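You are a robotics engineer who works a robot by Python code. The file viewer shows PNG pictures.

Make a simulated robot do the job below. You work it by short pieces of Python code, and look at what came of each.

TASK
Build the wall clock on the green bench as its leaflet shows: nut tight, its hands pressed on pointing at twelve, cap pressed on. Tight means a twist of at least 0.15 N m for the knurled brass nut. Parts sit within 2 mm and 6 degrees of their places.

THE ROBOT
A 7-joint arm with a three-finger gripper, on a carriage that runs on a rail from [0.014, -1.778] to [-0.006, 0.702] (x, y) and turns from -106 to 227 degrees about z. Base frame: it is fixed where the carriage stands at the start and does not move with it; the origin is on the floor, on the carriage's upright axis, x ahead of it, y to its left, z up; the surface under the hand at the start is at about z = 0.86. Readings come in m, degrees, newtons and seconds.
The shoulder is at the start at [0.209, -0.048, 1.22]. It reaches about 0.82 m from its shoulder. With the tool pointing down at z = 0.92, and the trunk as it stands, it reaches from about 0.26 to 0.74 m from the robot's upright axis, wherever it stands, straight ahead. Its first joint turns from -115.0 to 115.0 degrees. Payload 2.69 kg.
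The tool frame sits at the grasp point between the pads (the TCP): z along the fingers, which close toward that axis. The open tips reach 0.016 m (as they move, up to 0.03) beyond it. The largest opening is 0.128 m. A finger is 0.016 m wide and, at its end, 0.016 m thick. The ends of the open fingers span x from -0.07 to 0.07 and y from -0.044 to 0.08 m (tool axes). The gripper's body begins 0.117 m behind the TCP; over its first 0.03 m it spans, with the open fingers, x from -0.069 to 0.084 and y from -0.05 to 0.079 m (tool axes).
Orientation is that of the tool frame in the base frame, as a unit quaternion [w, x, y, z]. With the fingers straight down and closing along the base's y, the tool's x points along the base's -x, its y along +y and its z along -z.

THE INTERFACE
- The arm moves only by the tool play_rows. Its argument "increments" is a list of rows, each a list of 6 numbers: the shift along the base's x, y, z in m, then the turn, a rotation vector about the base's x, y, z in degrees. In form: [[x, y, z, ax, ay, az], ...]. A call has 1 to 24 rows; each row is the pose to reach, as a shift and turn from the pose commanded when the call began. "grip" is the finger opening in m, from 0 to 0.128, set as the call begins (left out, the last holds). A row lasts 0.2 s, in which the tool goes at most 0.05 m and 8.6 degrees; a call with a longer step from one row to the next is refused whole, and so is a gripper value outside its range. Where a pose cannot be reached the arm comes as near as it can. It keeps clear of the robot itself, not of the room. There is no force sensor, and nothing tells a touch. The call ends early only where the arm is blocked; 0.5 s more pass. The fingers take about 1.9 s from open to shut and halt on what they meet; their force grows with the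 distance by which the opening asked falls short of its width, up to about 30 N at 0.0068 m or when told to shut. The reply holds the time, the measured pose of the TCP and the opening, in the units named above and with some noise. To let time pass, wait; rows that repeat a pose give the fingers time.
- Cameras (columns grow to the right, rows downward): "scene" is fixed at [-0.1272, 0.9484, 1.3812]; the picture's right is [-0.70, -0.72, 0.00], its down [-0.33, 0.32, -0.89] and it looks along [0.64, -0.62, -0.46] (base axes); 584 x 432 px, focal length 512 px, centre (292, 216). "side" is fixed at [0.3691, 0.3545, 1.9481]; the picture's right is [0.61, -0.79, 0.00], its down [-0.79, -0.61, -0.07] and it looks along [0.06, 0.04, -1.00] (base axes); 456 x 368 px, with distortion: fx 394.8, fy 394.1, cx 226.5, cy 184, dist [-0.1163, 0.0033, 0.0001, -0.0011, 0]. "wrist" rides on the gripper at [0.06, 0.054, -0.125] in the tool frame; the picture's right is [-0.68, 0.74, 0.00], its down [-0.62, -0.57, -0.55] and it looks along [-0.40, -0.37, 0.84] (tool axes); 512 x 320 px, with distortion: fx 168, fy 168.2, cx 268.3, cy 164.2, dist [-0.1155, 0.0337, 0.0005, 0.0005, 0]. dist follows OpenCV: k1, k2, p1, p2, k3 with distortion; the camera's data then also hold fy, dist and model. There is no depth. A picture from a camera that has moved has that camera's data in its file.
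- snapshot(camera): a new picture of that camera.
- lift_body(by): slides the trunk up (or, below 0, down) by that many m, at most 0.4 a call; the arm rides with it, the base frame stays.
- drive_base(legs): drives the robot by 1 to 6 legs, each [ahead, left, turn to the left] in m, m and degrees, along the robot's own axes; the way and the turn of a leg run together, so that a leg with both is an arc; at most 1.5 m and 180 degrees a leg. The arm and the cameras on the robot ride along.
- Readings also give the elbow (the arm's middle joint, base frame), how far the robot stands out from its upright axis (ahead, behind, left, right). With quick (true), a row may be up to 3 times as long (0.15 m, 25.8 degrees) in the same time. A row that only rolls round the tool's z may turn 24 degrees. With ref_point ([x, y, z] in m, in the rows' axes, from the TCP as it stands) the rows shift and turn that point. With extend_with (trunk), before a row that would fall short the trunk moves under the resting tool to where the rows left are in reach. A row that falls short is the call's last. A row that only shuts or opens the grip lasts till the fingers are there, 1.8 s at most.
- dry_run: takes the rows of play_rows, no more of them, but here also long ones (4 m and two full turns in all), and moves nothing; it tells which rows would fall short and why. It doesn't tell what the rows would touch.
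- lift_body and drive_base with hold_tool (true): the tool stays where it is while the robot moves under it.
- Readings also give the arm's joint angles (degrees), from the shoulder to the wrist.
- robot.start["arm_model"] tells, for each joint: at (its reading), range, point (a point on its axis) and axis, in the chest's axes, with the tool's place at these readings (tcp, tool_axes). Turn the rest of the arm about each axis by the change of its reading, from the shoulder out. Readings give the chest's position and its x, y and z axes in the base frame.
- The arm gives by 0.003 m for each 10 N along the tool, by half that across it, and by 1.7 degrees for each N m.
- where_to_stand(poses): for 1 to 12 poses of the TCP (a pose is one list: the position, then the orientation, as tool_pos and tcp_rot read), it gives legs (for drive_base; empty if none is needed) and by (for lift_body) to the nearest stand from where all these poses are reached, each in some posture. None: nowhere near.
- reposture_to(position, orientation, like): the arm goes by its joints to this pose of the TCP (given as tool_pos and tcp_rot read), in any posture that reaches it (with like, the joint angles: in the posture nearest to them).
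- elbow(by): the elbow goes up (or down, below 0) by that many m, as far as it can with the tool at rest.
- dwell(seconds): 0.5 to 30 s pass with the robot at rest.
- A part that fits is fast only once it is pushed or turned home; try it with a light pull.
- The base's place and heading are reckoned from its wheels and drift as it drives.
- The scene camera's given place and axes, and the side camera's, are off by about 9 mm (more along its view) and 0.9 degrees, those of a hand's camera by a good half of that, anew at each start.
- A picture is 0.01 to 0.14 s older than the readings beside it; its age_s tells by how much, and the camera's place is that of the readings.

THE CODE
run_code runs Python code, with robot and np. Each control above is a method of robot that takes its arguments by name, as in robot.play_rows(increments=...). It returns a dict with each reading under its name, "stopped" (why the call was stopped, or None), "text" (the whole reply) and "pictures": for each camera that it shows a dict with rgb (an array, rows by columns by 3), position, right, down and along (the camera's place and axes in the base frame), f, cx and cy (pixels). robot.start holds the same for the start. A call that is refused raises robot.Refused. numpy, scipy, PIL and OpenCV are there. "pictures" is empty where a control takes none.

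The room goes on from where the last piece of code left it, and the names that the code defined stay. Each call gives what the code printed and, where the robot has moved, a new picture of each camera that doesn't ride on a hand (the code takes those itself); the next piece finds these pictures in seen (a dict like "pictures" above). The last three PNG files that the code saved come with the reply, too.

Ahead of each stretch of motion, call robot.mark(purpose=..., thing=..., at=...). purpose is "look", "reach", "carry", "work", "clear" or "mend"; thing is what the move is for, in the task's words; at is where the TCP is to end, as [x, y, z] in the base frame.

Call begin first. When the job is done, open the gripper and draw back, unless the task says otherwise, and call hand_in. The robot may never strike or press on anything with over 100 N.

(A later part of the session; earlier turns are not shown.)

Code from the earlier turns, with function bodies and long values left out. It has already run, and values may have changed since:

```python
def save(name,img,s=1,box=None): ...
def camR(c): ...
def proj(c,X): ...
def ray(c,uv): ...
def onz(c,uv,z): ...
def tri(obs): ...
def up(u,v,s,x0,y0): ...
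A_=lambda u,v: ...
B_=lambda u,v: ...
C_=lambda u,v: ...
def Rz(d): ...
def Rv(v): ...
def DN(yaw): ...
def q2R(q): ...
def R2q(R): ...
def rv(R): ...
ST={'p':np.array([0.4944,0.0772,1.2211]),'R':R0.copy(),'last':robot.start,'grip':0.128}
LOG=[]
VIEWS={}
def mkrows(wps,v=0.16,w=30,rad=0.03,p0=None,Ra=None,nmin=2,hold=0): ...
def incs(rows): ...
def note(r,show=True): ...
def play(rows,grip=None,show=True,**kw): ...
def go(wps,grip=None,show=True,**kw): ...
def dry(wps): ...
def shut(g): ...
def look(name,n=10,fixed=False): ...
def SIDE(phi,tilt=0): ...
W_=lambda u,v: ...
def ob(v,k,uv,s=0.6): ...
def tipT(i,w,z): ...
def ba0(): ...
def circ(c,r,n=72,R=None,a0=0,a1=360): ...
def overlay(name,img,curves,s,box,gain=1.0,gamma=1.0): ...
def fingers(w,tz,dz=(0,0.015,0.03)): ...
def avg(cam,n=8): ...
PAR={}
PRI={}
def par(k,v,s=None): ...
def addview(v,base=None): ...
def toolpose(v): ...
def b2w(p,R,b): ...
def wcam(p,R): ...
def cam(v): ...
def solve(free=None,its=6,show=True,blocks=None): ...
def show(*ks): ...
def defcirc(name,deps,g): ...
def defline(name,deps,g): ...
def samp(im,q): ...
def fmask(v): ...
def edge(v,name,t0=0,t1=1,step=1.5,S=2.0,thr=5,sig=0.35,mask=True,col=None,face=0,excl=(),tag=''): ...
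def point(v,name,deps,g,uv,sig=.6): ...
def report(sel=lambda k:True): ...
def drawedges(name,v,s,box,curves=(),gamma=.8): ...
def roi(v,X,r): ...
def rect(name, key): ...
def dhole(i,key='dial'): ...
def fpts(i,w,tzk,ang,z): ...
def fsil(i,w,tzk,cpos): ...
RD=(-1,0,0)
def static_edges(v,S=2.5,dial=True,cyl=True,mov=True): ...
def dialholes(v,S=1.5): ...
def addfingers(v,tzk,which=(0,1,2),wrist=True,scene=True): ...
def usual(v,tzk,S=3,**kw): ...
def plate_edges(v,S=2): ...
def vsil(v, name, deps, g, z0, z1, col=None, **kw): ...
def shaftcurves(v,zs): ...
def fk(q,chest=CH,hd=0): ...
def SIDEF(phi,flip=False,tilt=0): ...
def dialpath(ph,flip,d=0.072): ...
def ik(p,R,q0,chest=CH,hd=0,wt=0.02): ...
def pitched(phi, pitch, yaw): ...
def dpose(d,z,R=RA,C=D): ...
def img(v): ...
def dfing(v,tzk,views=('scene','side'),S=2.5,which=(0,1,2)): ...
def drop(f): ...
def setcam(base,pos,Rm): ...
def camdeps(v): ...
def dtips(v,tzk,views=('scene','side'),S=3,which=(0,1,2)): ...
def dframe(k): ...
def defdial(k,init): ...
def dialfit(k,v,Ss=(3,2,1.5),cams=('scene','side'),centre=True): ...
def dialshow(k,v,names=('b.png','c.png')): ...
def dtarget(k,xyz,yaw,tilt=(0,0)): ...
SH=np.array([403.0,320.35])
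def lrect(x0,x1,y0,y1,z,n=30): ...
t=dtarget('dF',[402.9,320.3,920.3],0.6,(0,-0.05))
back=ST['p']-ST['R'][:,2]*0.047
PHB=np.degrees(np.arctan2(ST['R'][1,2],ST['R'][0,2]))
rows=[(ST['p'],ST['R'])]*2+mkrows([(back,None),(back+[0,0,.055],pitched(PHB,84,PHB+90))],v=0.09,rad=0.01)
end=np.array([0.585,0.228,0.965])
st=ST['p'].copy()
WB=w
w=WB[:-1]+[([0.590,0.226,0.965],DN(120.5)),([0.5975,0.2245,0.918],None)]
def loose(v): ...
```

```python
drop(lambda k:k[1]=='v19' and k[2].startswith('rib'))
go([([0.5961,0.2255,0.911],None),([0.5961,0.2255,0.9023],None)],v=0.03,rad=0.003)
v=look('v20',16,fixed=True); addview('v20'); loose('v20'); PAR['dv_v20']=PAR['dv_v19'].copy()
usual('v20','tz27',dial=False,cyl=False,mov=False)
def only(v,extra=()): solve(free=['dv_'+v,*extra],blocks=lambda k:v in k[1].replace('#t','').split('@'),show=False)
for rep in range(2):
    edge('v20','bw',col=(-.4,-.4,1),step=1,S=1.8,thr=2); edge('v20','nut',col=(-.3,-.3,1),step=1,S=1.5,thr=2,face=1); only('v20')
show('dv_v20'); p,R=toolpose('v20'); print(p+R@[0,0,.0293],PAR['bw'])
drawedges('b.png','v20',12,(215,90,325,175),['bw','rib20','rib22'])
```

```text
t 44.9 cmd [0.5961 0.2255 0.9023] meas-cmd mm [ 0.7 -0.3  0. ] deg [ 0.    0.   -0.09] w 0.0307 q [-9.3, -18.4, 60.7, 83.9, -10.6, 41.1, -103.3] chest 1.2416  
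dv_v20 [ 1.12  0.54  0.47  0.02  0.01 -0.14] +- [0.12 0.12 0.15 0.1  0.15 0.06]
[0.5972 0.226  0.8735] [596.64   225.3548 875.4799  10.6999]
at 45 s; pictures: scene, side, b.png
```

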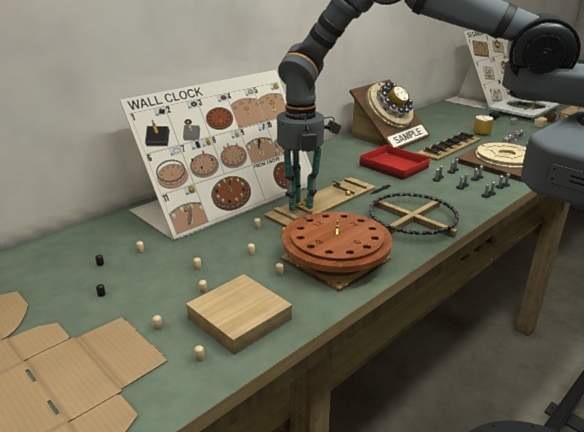

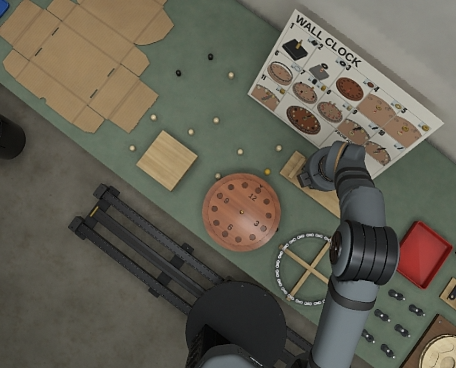

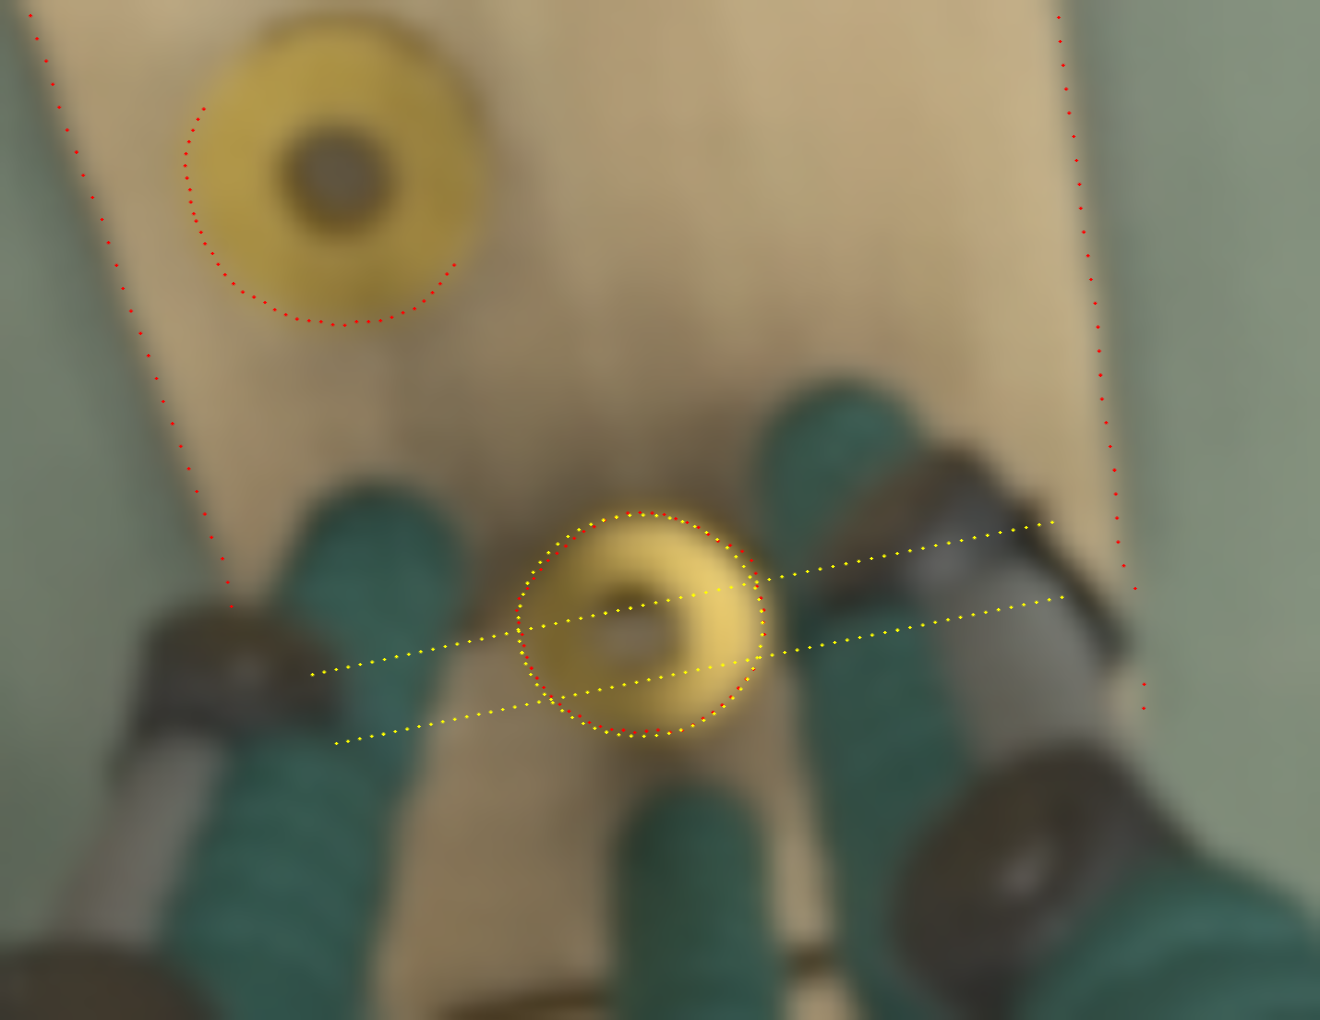

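```python
play([(ST['p']+[-0.0004,-0.0011,-0.0012],ST['R'])])
shut(0.017)
v=look('v20g',8); save('a.png',v['rgb'],10,(215,90,325,175))
print(ST['last']['width'])
```

```text
t 45.4 cmd [0.5957 0.2244 0.9011] meas-cmd mm [-0.9  0.4 -0.2] deg [ 0.1  -0.06 -0.09] w 0.0307 q [-9.1, -18.6, 60.5, 84.6, -10.4, 40.4, -103.1] chest 1.2416  
t 46.6 cmd [0.5957 0.2244 0.9011] meas-cmd mm [-0.6 -0.1 -0.1] deg [-0.1   0.06 -0.09] w 0.0204 q [-9.2, -18.4, 60.6, 84.4, -10.6, 40.7, -103.2] chest 1.2416  
0.0204
at 47 s; pictures: scene, side, a.png
```

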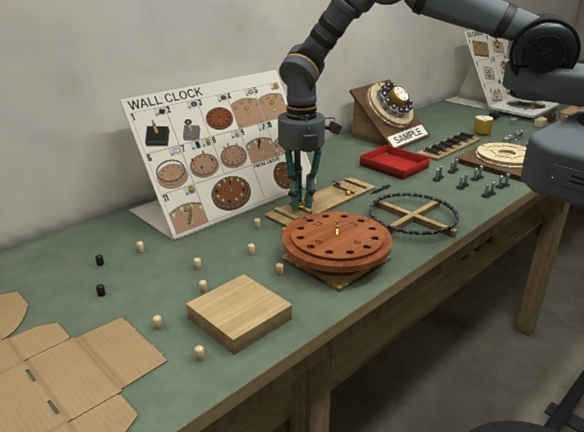

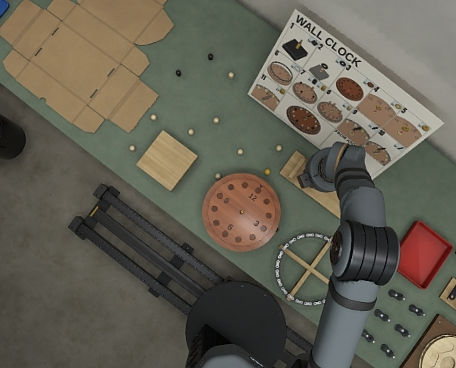

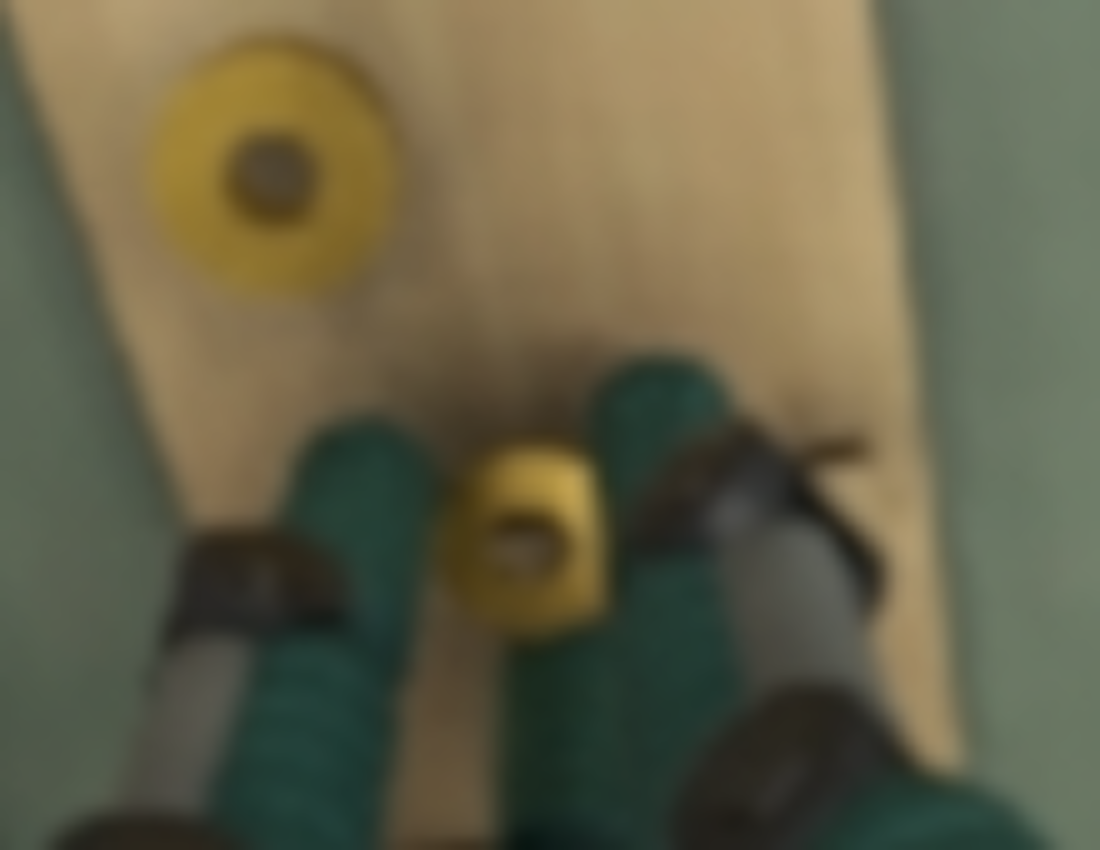

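```python
robot.mark(purpose='carry',thing='brass washer',at=[0.403,0.3204,0.951])
p=ST['p'].copy()
go([(p+[0,0,.035],None),([0.53,0.258,0.99],DN(130)),([0.403,0.3204,0.992],DN(150)),([0.403,0.3204,0.979],None)],v=0.16,rad=0.02)
v=look('v21',16,fixed=True); addview('v21'); loose('v21')
def wdial(v,k='dH',S=2.5,rim=True,skip=()):
    for i in range(12):
        if i not in skip: edge(v,k+'h%d'%i,col=(1,.7,.5),S=S,step=2,thr=6)
    if rim: edge(v,k+'rim',col=(-1,.2,.2),S=S,step=3,thr=6)
par('tz20',[28.8],.7)
for S in(3,2,1.5):
    wdial('v21',S=S); addfingers('v21','tz20',scene=False); dfing('v21','tz20',views=('scene',),S=1.5); dtips('v21','tz20',views=('scene',),S=1.5)
    for i in range(4): edge('v21','tray%d'%i,.03,.97,col=RD,S=S,step=3)
    only('v21',['tz20'])
show('dv_v21','tz20'); solve(); show('dv_v21','dH','sh','he','tz20'); p,R=toolpose('v21'); print(p+R@[0,0,.026])
drawedges('a.png','v21',3,(0,0,512,320))
overlay('b.png',img('v21'),[proj(cam('v21'),np.array([[*SH,z] for z in(920,930,946)])*1e-3),proj(cam('v21'),circ(p+R@[0,0,.025],.0103,40))],16,(235,110,305,170),gamma=.7)
overlay('c.png',img('scene@v21'),[proj(cam('scene'),PAR['sh']*1e-3),proj(cam('scene'),circ(p+R@[0,0,.025],.0103,40))],16,(310,190,370,250),gamma=.7)
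```

```text
t 49.4 cmd [0.403  0.3204 0.979 ] meas-cmd mm [-1.7 -1.8 -1. ] deg [ 0.08 -0.14 -0.13] w 0.0204 q [-16.2, -39.1, 36.5, 116.9, -8.0, 30.7, -102.3] chest 1.2416  
dv_v21 [-0.16 -0.95  0.77  0.05  0.24  0.  ] +- [0.1  0.14 0.13 0.1  0.05 0.04]
tz20 [27.05] +- [0.2]
cost 2809.0 n 13648 it 5
dv_v21 [-0.04 -1.06  0.82  0.06  0.24  0.01] +- [0.29 0.32 0.26 0.11 0.08 0.08]
dH [401.99 320.96 919.53  -0.05   0.06   0.3 ] +- [0.26 0.27 0.37 0.09 0.09 0.08]
sh [403.04 320.48 945.59] +- [0.34 0.41 0.64]
he [-3.51 -0.49 -7.97 -0.07  0.37  0.24] +- [0.19 0.19 0.39 0.06 0.06 0.04]
tz20 [27.36] +- [0.35]
[0.4029 0.3194 0.9538]
at 49 s; pictures: scene, side, a.png, b.png, c.png
```

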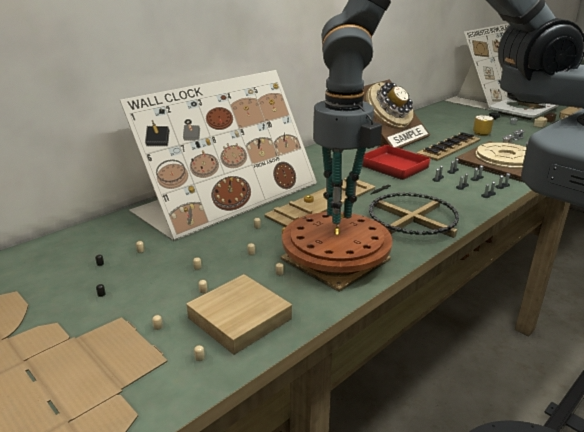

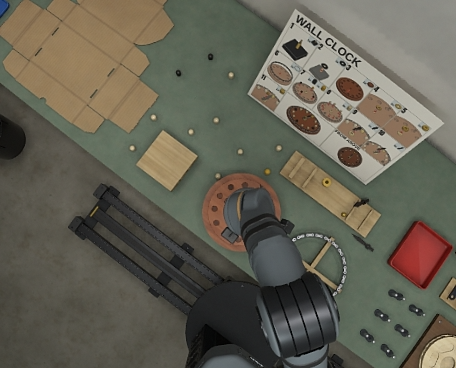

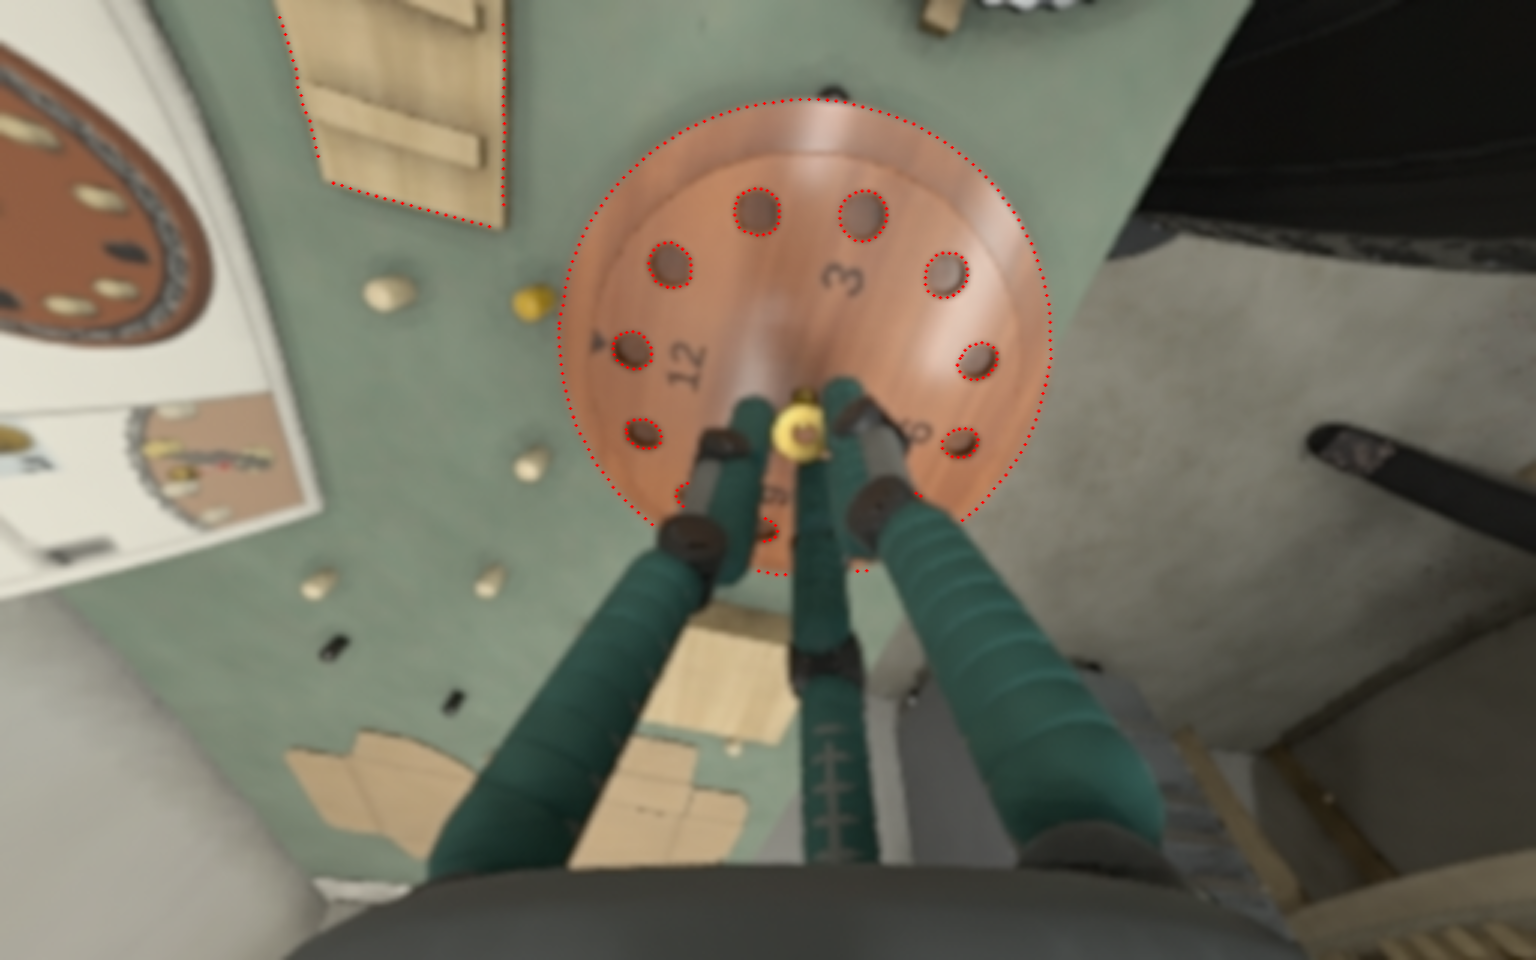

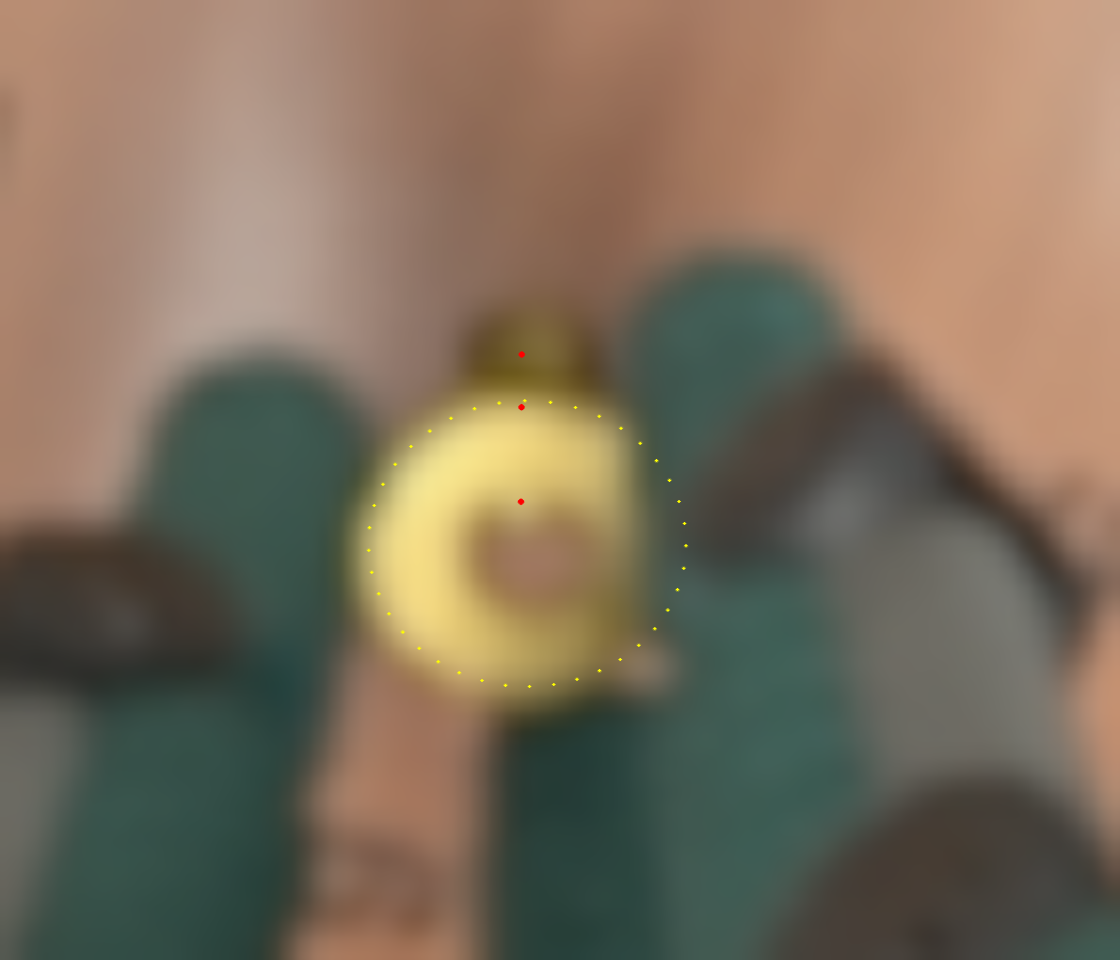

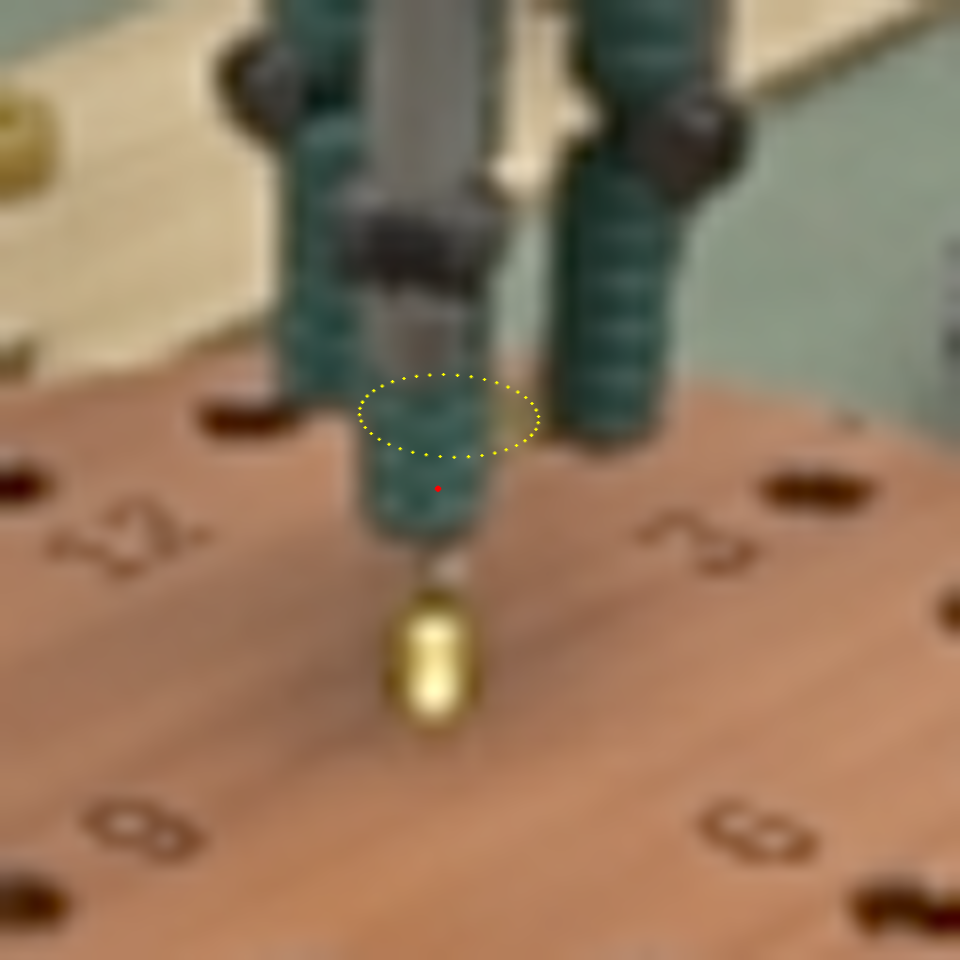

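```python
drop(lambda k:k[1]=='scene@v21#t'); PRI['tz20']=(np.array([28.8]),np.array([.3]))
solve(); show('dv_v21','dH','sh','he','tz20')
go([([0.4025,0.3214,0.9585],None)],v=0.04)
def dview(v,tzk=None,n=14,S=(3,1.5),k='dH',prev=None,**kw):
    look(v,n,fixed=True); addview(v,BASE[0]); loose(v)
    if prev: PAR['dv_'+v]=PAR['dv_'+prev].copy()
    for s in S:
        wdial(v,k,S=s,**kw)
        only(v)
    if tzk: addfingers(v,tzk,scene=False)
    show('dv_'+v); return toolpose(v)
BASE=[None]
p,R=dview('v22','tz20'); print(p+R@[0,0,.025])
overlay('b.png',img('v22'),[proj(cam('v22'),np.array([[*PAR['dH'][:2],z] for z in(920,930,946)])*1e-3),proj(cam('v22'),circ(p+R@[0,0,.025],.0103,40))],20,(243,118,293,168),gamma=.8)
```

```text
cost 2776.0 n 13612 it 5
dv_v21 [-0.3  -0.8   0.33 -0.    0.15 -0.01] +- [0.29 0.33 0.27 0.12 0.09 0.08]
dH [401.93 321.   919.63  -0.03   0.06   0.31] +- [0.26 0.27 0.34 0.09 0.09 0.08]
sh [402.97 320.48 945.79] +- [0.35 0.41 0.62]
he [-3.47 -0.42 -8.33 -0.06  0.38  0.24] +- [0.2  0.19 0.37 0.06 0.06 0.04]
tz20 [28.55] +- [0.25]
t 51.0 cmd [0.4025 0.3214 0.9585] meas-cmd mm [-0.2 -0.2 -0.7] deg [ 0.08 -0.14 -0.13] w 0.0204 q [-16.1, -39.3, 40.2, 116.5, -7.1, 26.9, -101.0] chest 1.2416  
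dv_v22 [0.58 0.46 0.11 0.02 0.05 0.01] +- [0.13 0.11 0.12 0.11 0.1  0.06]
[0.4031 0.3219 0.9336]
at 51 s; pictures: scene, side, b.png
```

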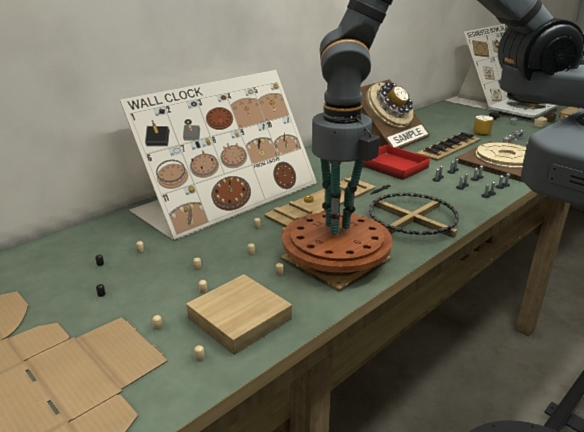

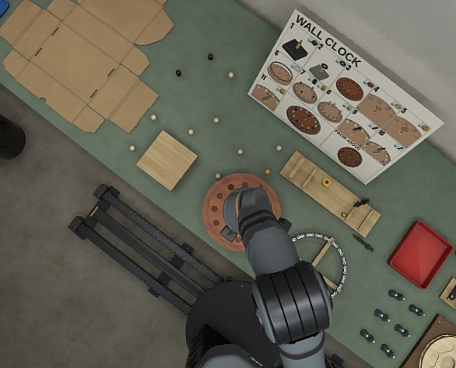

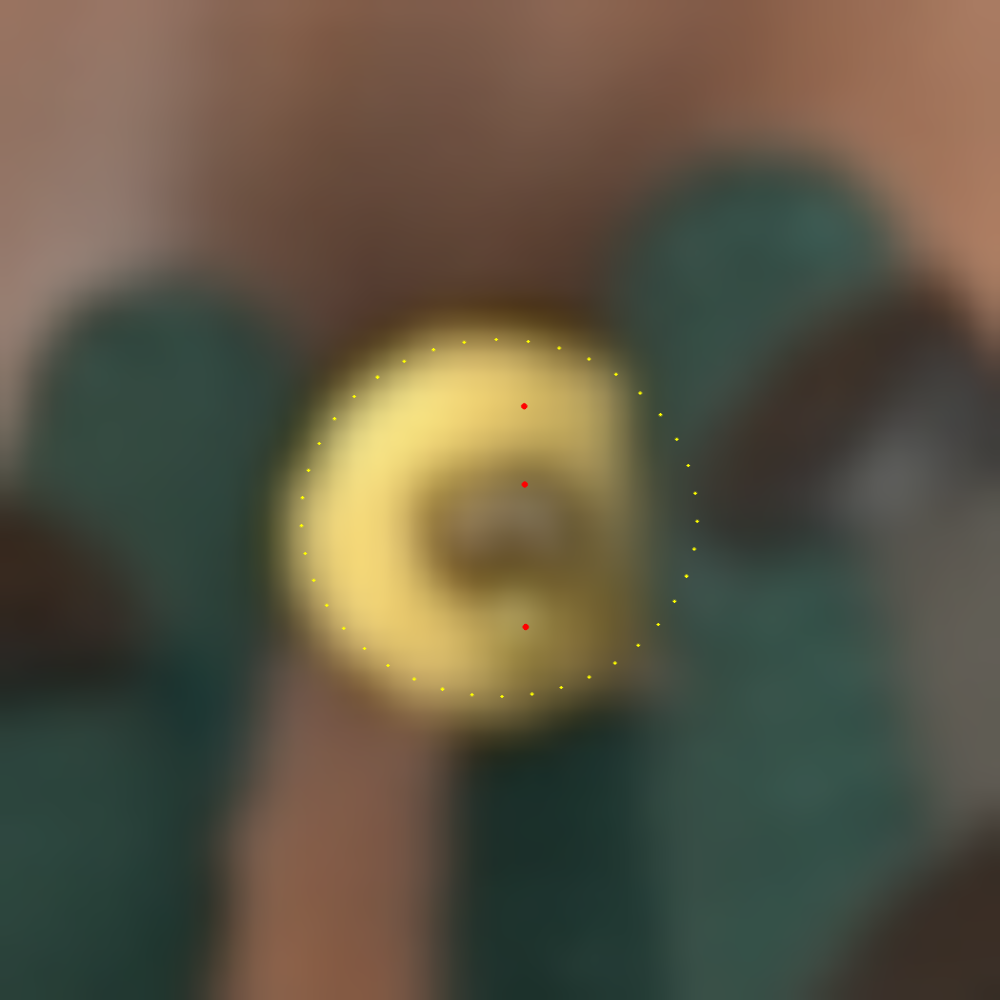

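```python
for v,pv in(('v3g','v3'),('v20g','v20')):
    addview(v); loose(v); PAR['dv_'+v]=PAR['dv_'+pv].copy()
    for S in(2.5,1.5):
        for i in range(4): edge(v,'tray%d'%i,.03,.97,col=RD,S=S,step=2)
        if v=='v20g': edge(v,'nut',col=(-.3,-.3,1),step=1,S=1.5,thr=2,face=1)
        only(v)
for v,pv in(('v3g','v3'),('v20g','v20')):
    for vv in(pv,v):
        for S in(2.5,1.5):
            if '20' in vv: wdial(vv,S=S)
            else: edge(vv,'plate3',.05,.95,col=RD,S=S); edge(vv,'plate2',.6,.95,col=RD,S=S)
            only(vv)
        show('dv_'+vv)
for t,p,R,pm,Rm,w in LOG: print(t,p,((pm-p)*1e3).round(1),rv(Rm@R.T).round(2))
```

```text
dv_v3 [-0.59  0.05  0.23  0.05  0.2  -0.02] +- [0.11 0.08 0.16 0.05 0.1  0.04]
dv_v3g [-0.52  0.09  0.17  0.08  0.19 -0.02] +- [0.14 0.09 0.24 0.06 0.12 0.05]
dv_v20 [ 1.07  0.48  0.48  0.05  0.05 -0.11] +- [0.05 0.09 0.12 0.05 0.05 0.03]
dv_v20g [ 0.31 -0.37  0.3  -0.04  0.06 -0.12] +- [0.06 0.12 0.13 0.05 0.05 0.03]
2.5 [0.555 0.215 1.05 ] [-0.5 -0.6 -0.5] [-0.07 -0.15 -0.19]
4.4 [0.585 0.268 0.95 ] [0.4 0.7 0.6] [ 0.16 -0.04  0.16]
7.1 [0.6007 0.267  0.9025] [-0.5  0.7 -0.8] [-0.12  0.23 -0.16]
8.1 [0.6007 0.267  0.9025] [-0.5  0.7 -1. ] [-0.12  0.23 -0.16]
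10.2 [0.47  0.302 0.99 ] [-1.6  1.  -0.5] [ 0.25  0.05 -0.13]
11.7 [0.4035 0.32   0.982 ] [-0.5 -0.7  0.7] [ 0.1  -0.05  0.2 ]
13.2 [0.4026 0.32   0.961 ] [-0.1 -0.8  0.2] [ 0.1  -0.05  0.2 ]
14.9 [0.4017 0.3204 0.935 ] [-0.5  1.1 -0.1] [ 0.1  -0.05 -0.31]
17.7 [0.4017 0.3204 0.995 ] [-1.6 -0.7  0.3] [0.01 0.11 0.3 ]
22.7 [0.241  0.5091 0.912 ] [-0.4 -2.4 -0.8] [ 0.27 -0.18  0.01]
24.5 [0.2974 0.5321 0.9078] [ 0.7 -1.6  0.6] [ 0.29 -0.01 -0.04]
25.4 [0.2974 0.5321 0.9078] [ 0.6 -2.1  0.1] [-0.02  0.11  0.12]
27.0 [0.2974 0.5321 0.9278] [ 1.2 -0.1 -1.2] [0.03 0.18 0.05]
30.3 [0.3028 0.3282 0.9717] [ 1.1 -2.1 -2.2] [ 0.08 -0.03 -0.36]
31.9 [0.3029 0.3274 0.9514] [ 0.8 -0.3 -0.9] [-0.08  0.39  0.25]
33.5 [0.303  0.3272 0.9391] [ 0.6  0.3 -0.4] [-0.01  0.1   0.23]
35.0 [0.3023 0.3274 0.9333] [ 0.7 -0.6 -0.4] [-0.    0.02  0.34]
37.1 [0.3026 0.328  0.9174] [-0.7 -1.1 -0.7] [ 0.18 -0.11 -0.09]
39.9 [0.2557 0.3317 0.9724] [ 0.8 -1.8 -0.9] [0.08 0.37 0.35]
43.6 [0.5975 0.2245 0.918 ] [ 0.2 -1.3  0. ] [-0.1   0.06  0.01]
44.9 [0.5961 0.2255 0.9023] [ 0.7 -0.3  0. ] [ 0.    0.   -0.09]
45.4 [0.5957 0.2244 0.9011] [-0.9  0.4 -0.2] [ 0.1  -0.06 -0.09]
46.6 [0.5957 0.2244 0.9011] [-0.6 -0.1 -0.1] [-0.1   0.06 -0.09]
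49.4 [0.403  0.3204 0.979 ] [-1.7 -1.8 -1. ] [ 0.08 -0.14 -0.13]
51.0 [0.4025 0.3214 0.9585] [-0.2 -0.2 -0.7] [ 0.08 -0.14 -0.13]
at 51 s; pictures: none, as the robot has not moved
```

```python
p0=ST['p'].copy()
go([(p0+[-.00055,-.00065,-.001],None),(p0+[-.00055,-.00065,-.0055],None)],v=0.012,rad=0.001)
p,R=dview('v23','tz20'); print(p+R@[0,0,.025])
overlay('b.png',img('v23'),[proj(cam('v23'),np.array([[*PAR['dH'][:2],z] for z in(920,930,946)])*1e-3),proj(cam('v23'),circ(p+R@[0,0,.025],.0113,40))],20,(243,118,293,168),gamma=.8)
save('c.png',VIEWS['v23']['scene']['rgb'],16,(310,195,370,255))
```

```text
t 52.1 cmd [0.402  0.3208 0.953 ] meas-cmd mm [ 0.6 -1.  -0.9] deg [ 0.08 -0.14 -0.13] w 0.0204 q [-16.0, -39.4, 41.1, 116.5, -6.8, 25.8, -100.7] chest 1.2416  
dv_v23 [ 0.93  0.63  0.18 -0.01  0.06 -0.03] +- [0.12 0.1  0.11 0.1  0.1  0.06]
[0.4029 0.3214 0.9282]
at 52 s; pictures: scene, side, b.png, c.png
```

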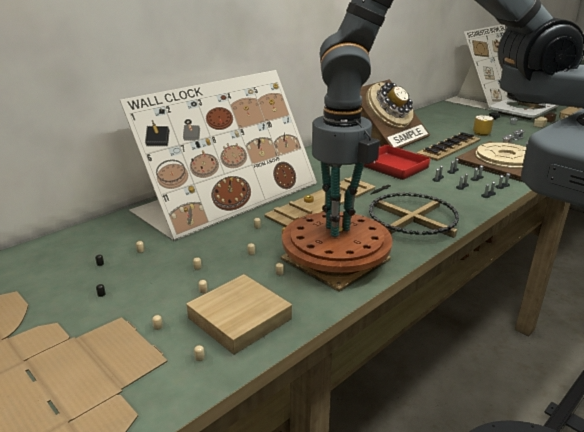

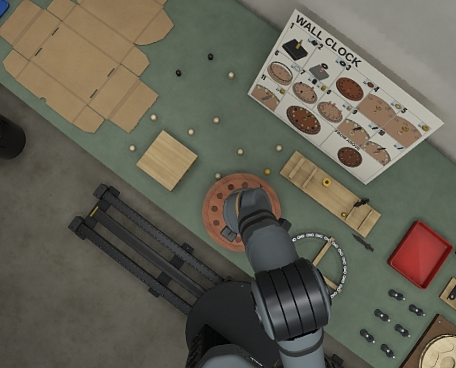

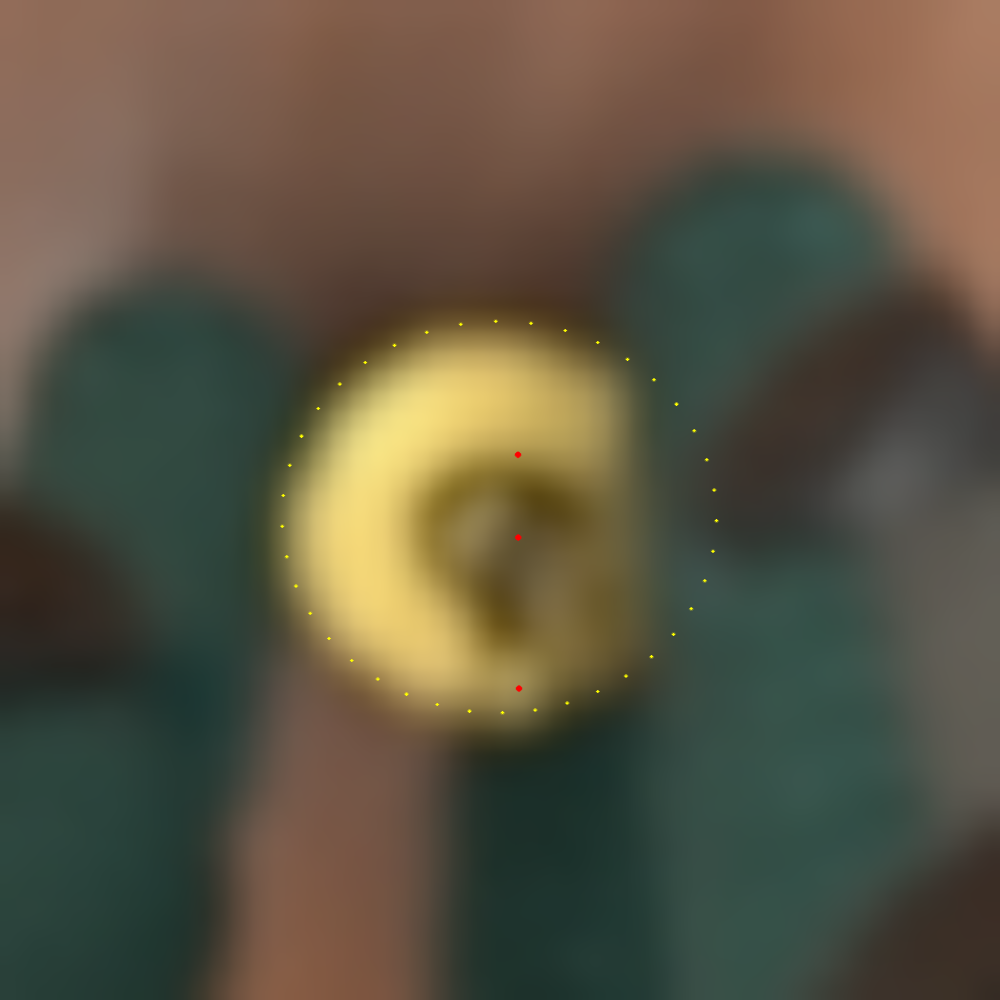

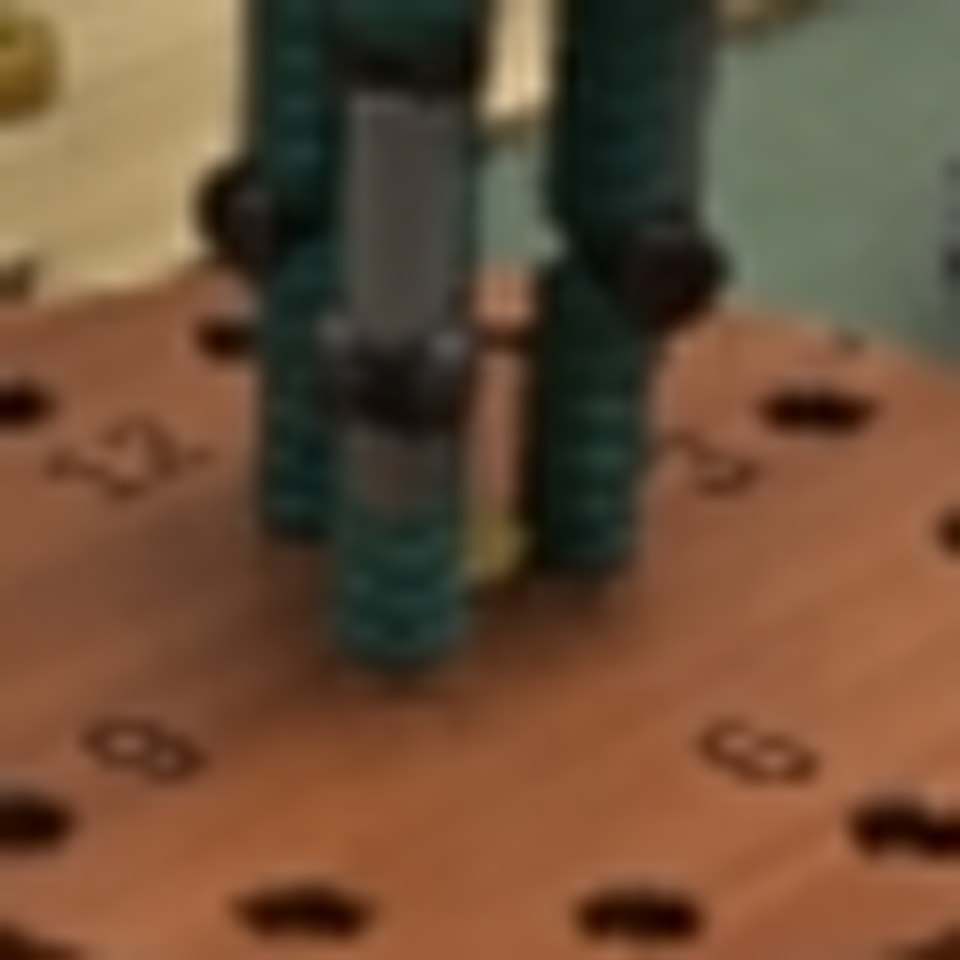

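```python
go([(ST['p']+[-.0003,-.0002,-.0036],None)],v=0.015)
p,R=dview('v24','tz20',n=6); print(p+R@[0,0,.0288])
robot.mark(purpose='clear',thing='brass washer',at=[0.402,0.3206,0.985])
rows=[(ST['p'],ST['R'])]*3+mkrows([([0.4017,0.3206,0.988],None),([0.44,0.295,0.995],None)],v=0.12,rad=0.012)
play(rows,grip=0.034)
p,R=dview('v25',None,n=14)
overlay('a.png',img('v25'),[proj(cam('v25'),np.array([[*PAR['dH'][:2],z] for z in(921,930,936,946)])*1e-3),proj(cam('v25'),circ(np.r_[PAR['dH'][:2],921]*1e-3,.0113,40))],20,roi('v25',np.r_[PAR['dH'][:2],930]*1e-3,26),gamma=.8)
overlay('b.png',img('scene@v25'),[proj(cam('scene'),np.array([[*PAR['dH'][:2],z] for z in(921,930,936,946)])*1e-3),proj(cam('scene'),circ(np.r_[PAR['dH'][:2],921]*1e-3,.0113,40))],24,roi('scene',np.r_[PAR['dH'][:2],930]*1e-3,20),gamma=.8)
```

```text
t 53.0 cmd [0.4017 0.3206 0.9494] meas-cmd mm [ 0.6 -0.3  0.1] deg [ 0.08 -0.14 -0.13] w 0.0204 q [-16.0, -39.5, 41.6, 116.7, -6.6, 24.9, -100.4] chest 1.2416  
dv_v24 [ 0.97  0.49  0.44 -0.04  0.09  0.  ] +- [0.11 0.09 0.11 0.1  0.1  0.06]
[0.4026 0.321  0.921 ]
t 55.6 cmd [0.44  0.295 0.995] meas-cmd mm [-0.1  0.1 -0.2] deg [ 0.11 -0.03 -0.13] w 0.0338 q [-12.7, -36.2, 35.2, 113.6, -9.2, 36.0, -110.2] chest 1.2416  
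dv_v25 [ 0.6   1.22  0.06  0.16  0.06 -0.05] +- [0.21 0.21 0.25 0.12 0.12 0.08]
at 56 s; pictures: scene, side, a.png, b.png
```

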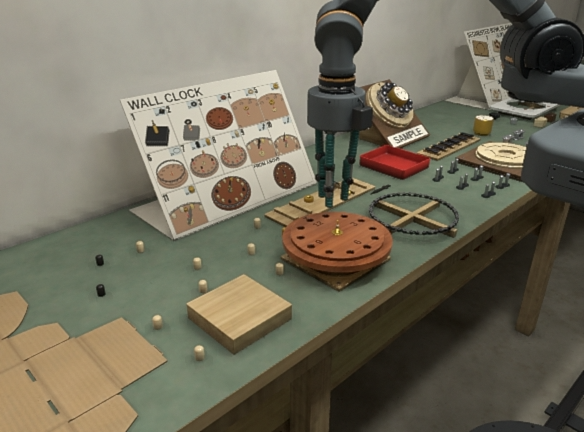

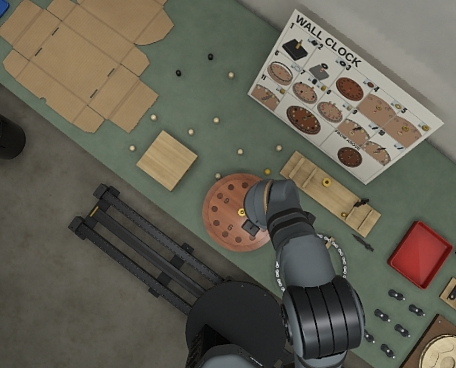

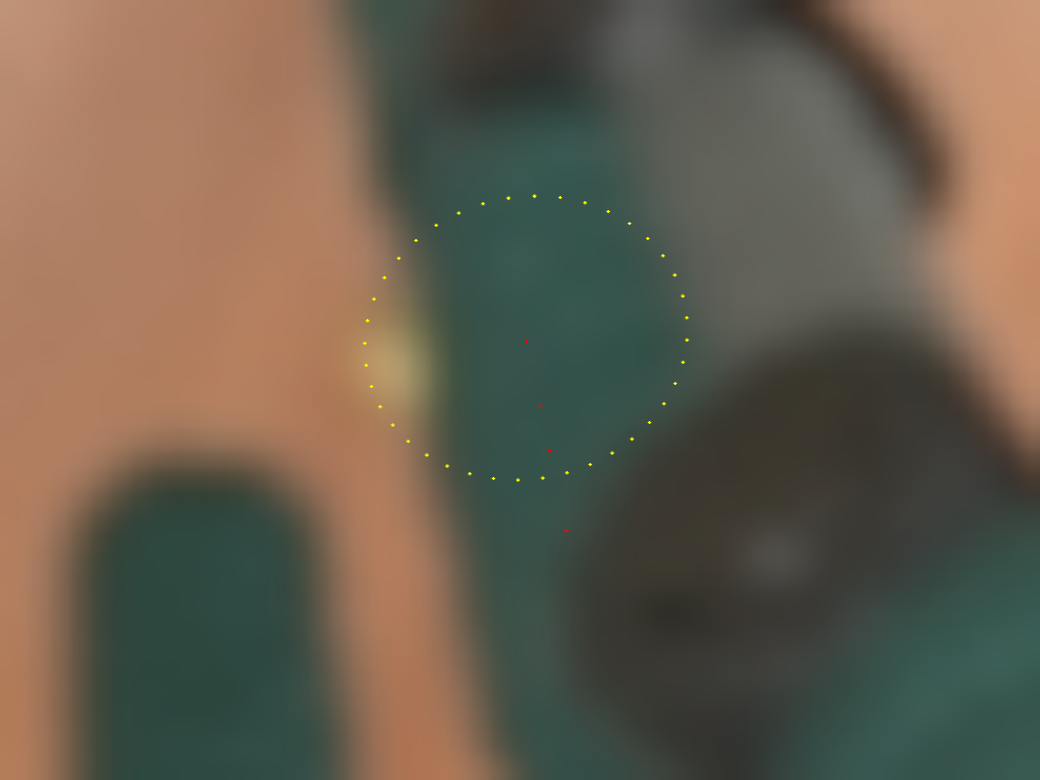

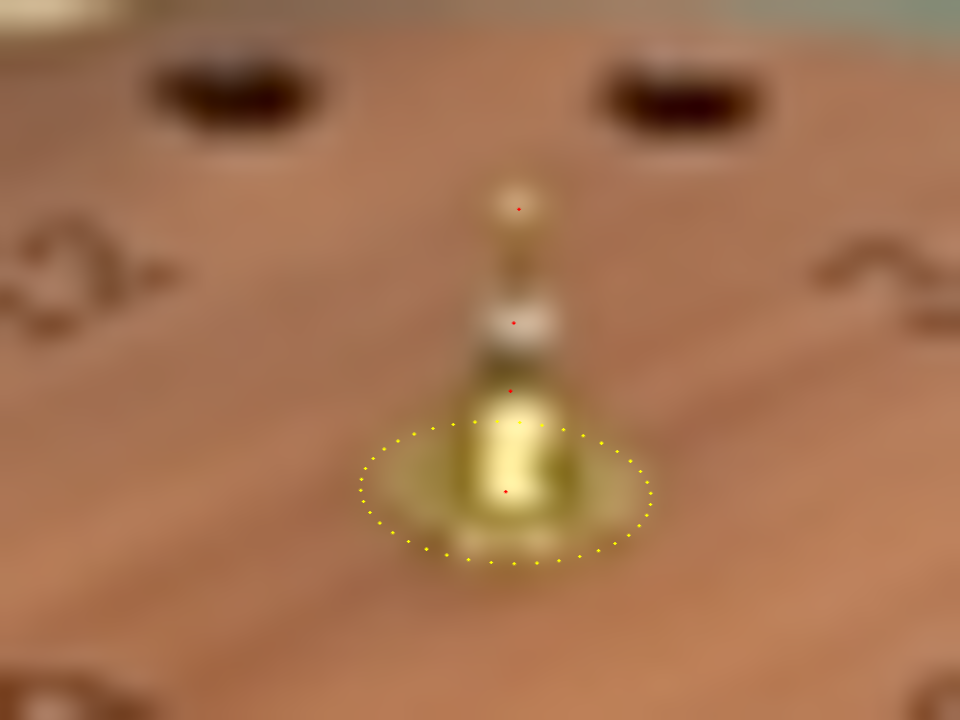

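```python
robot.mark(purpose='reach',thing='knurled brass nut',at=[0.6113,0.1823,0.8978])
go([([0.56,0.215,0.975],DN(150)),([0.6112,0.1823,0.935],None),([0.6112,0.1823,0.8978],None)],v=0.14,rad=0.02)
v=look('v26',16,fixed=True); addview('v26'); loose('v26')
for S in(3,1.5):
    wdial('v26',S=S)
    for i in range(4): edge('v26','tray%d'%i,.03,.97,col=RD,S=S,step=3)
    only('v26')
par('nuth',[4]); defcirc('nuth',['nut','nuth'],lambda:(*PAR['nut'][:3],PAR['nuth'][0]))
addfingers('v26','tz36',scene=False)
for rep in range(2):
    edge('v26','nut',col=(-.3,-.3,1),step=1,S=2,thr=2,face=1)
    for vv in('v19','v20'): edge(vv,'nuth',col=(1,1,0),step=1,S=2,thr=2); edge(vv,'nut',col=(-.3,-.3,1),step=1,S=1.5,thr=2)
    solve(free=['nut','nuth','dv_v26'],show=False)
show('dv_v26','nut','nuth'); p,R=toolpose('v26'); print(p+R@[0,0,.0293])
drawedges('a.png','v26',3,(0,0,512,320)); drawedges('b.png','v26',12,(215,90,325,175),['nut','nutb','nuth'])
```

```text
t 58.3 cmd [0.6112 0.1823 0.8978] meas-cmd mm [-0.7 -3.3  1.6] deg [-0.22  0.06 -0.27] w 0.0354 q [-2.6, -21.2, 61.1, 83.7, -11.2, 41.1, -136.2] chest 1.2423  
dv_v26 [ 0.29 -0.89 -0.12 -0.28  0.23 -0.08] +- [0.08 0.26 0.2  0.07 0.05 0.05]
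nut [611.56 182.19 874.15  11.94 867.48] +- [0.08 0.07 0.29 0.06 0.38]
nuth [4.42] +- [0.07]
[0.6114 0.1813 0.8684]
at 58 s; pictures: scene, side, a.png, b.png
```

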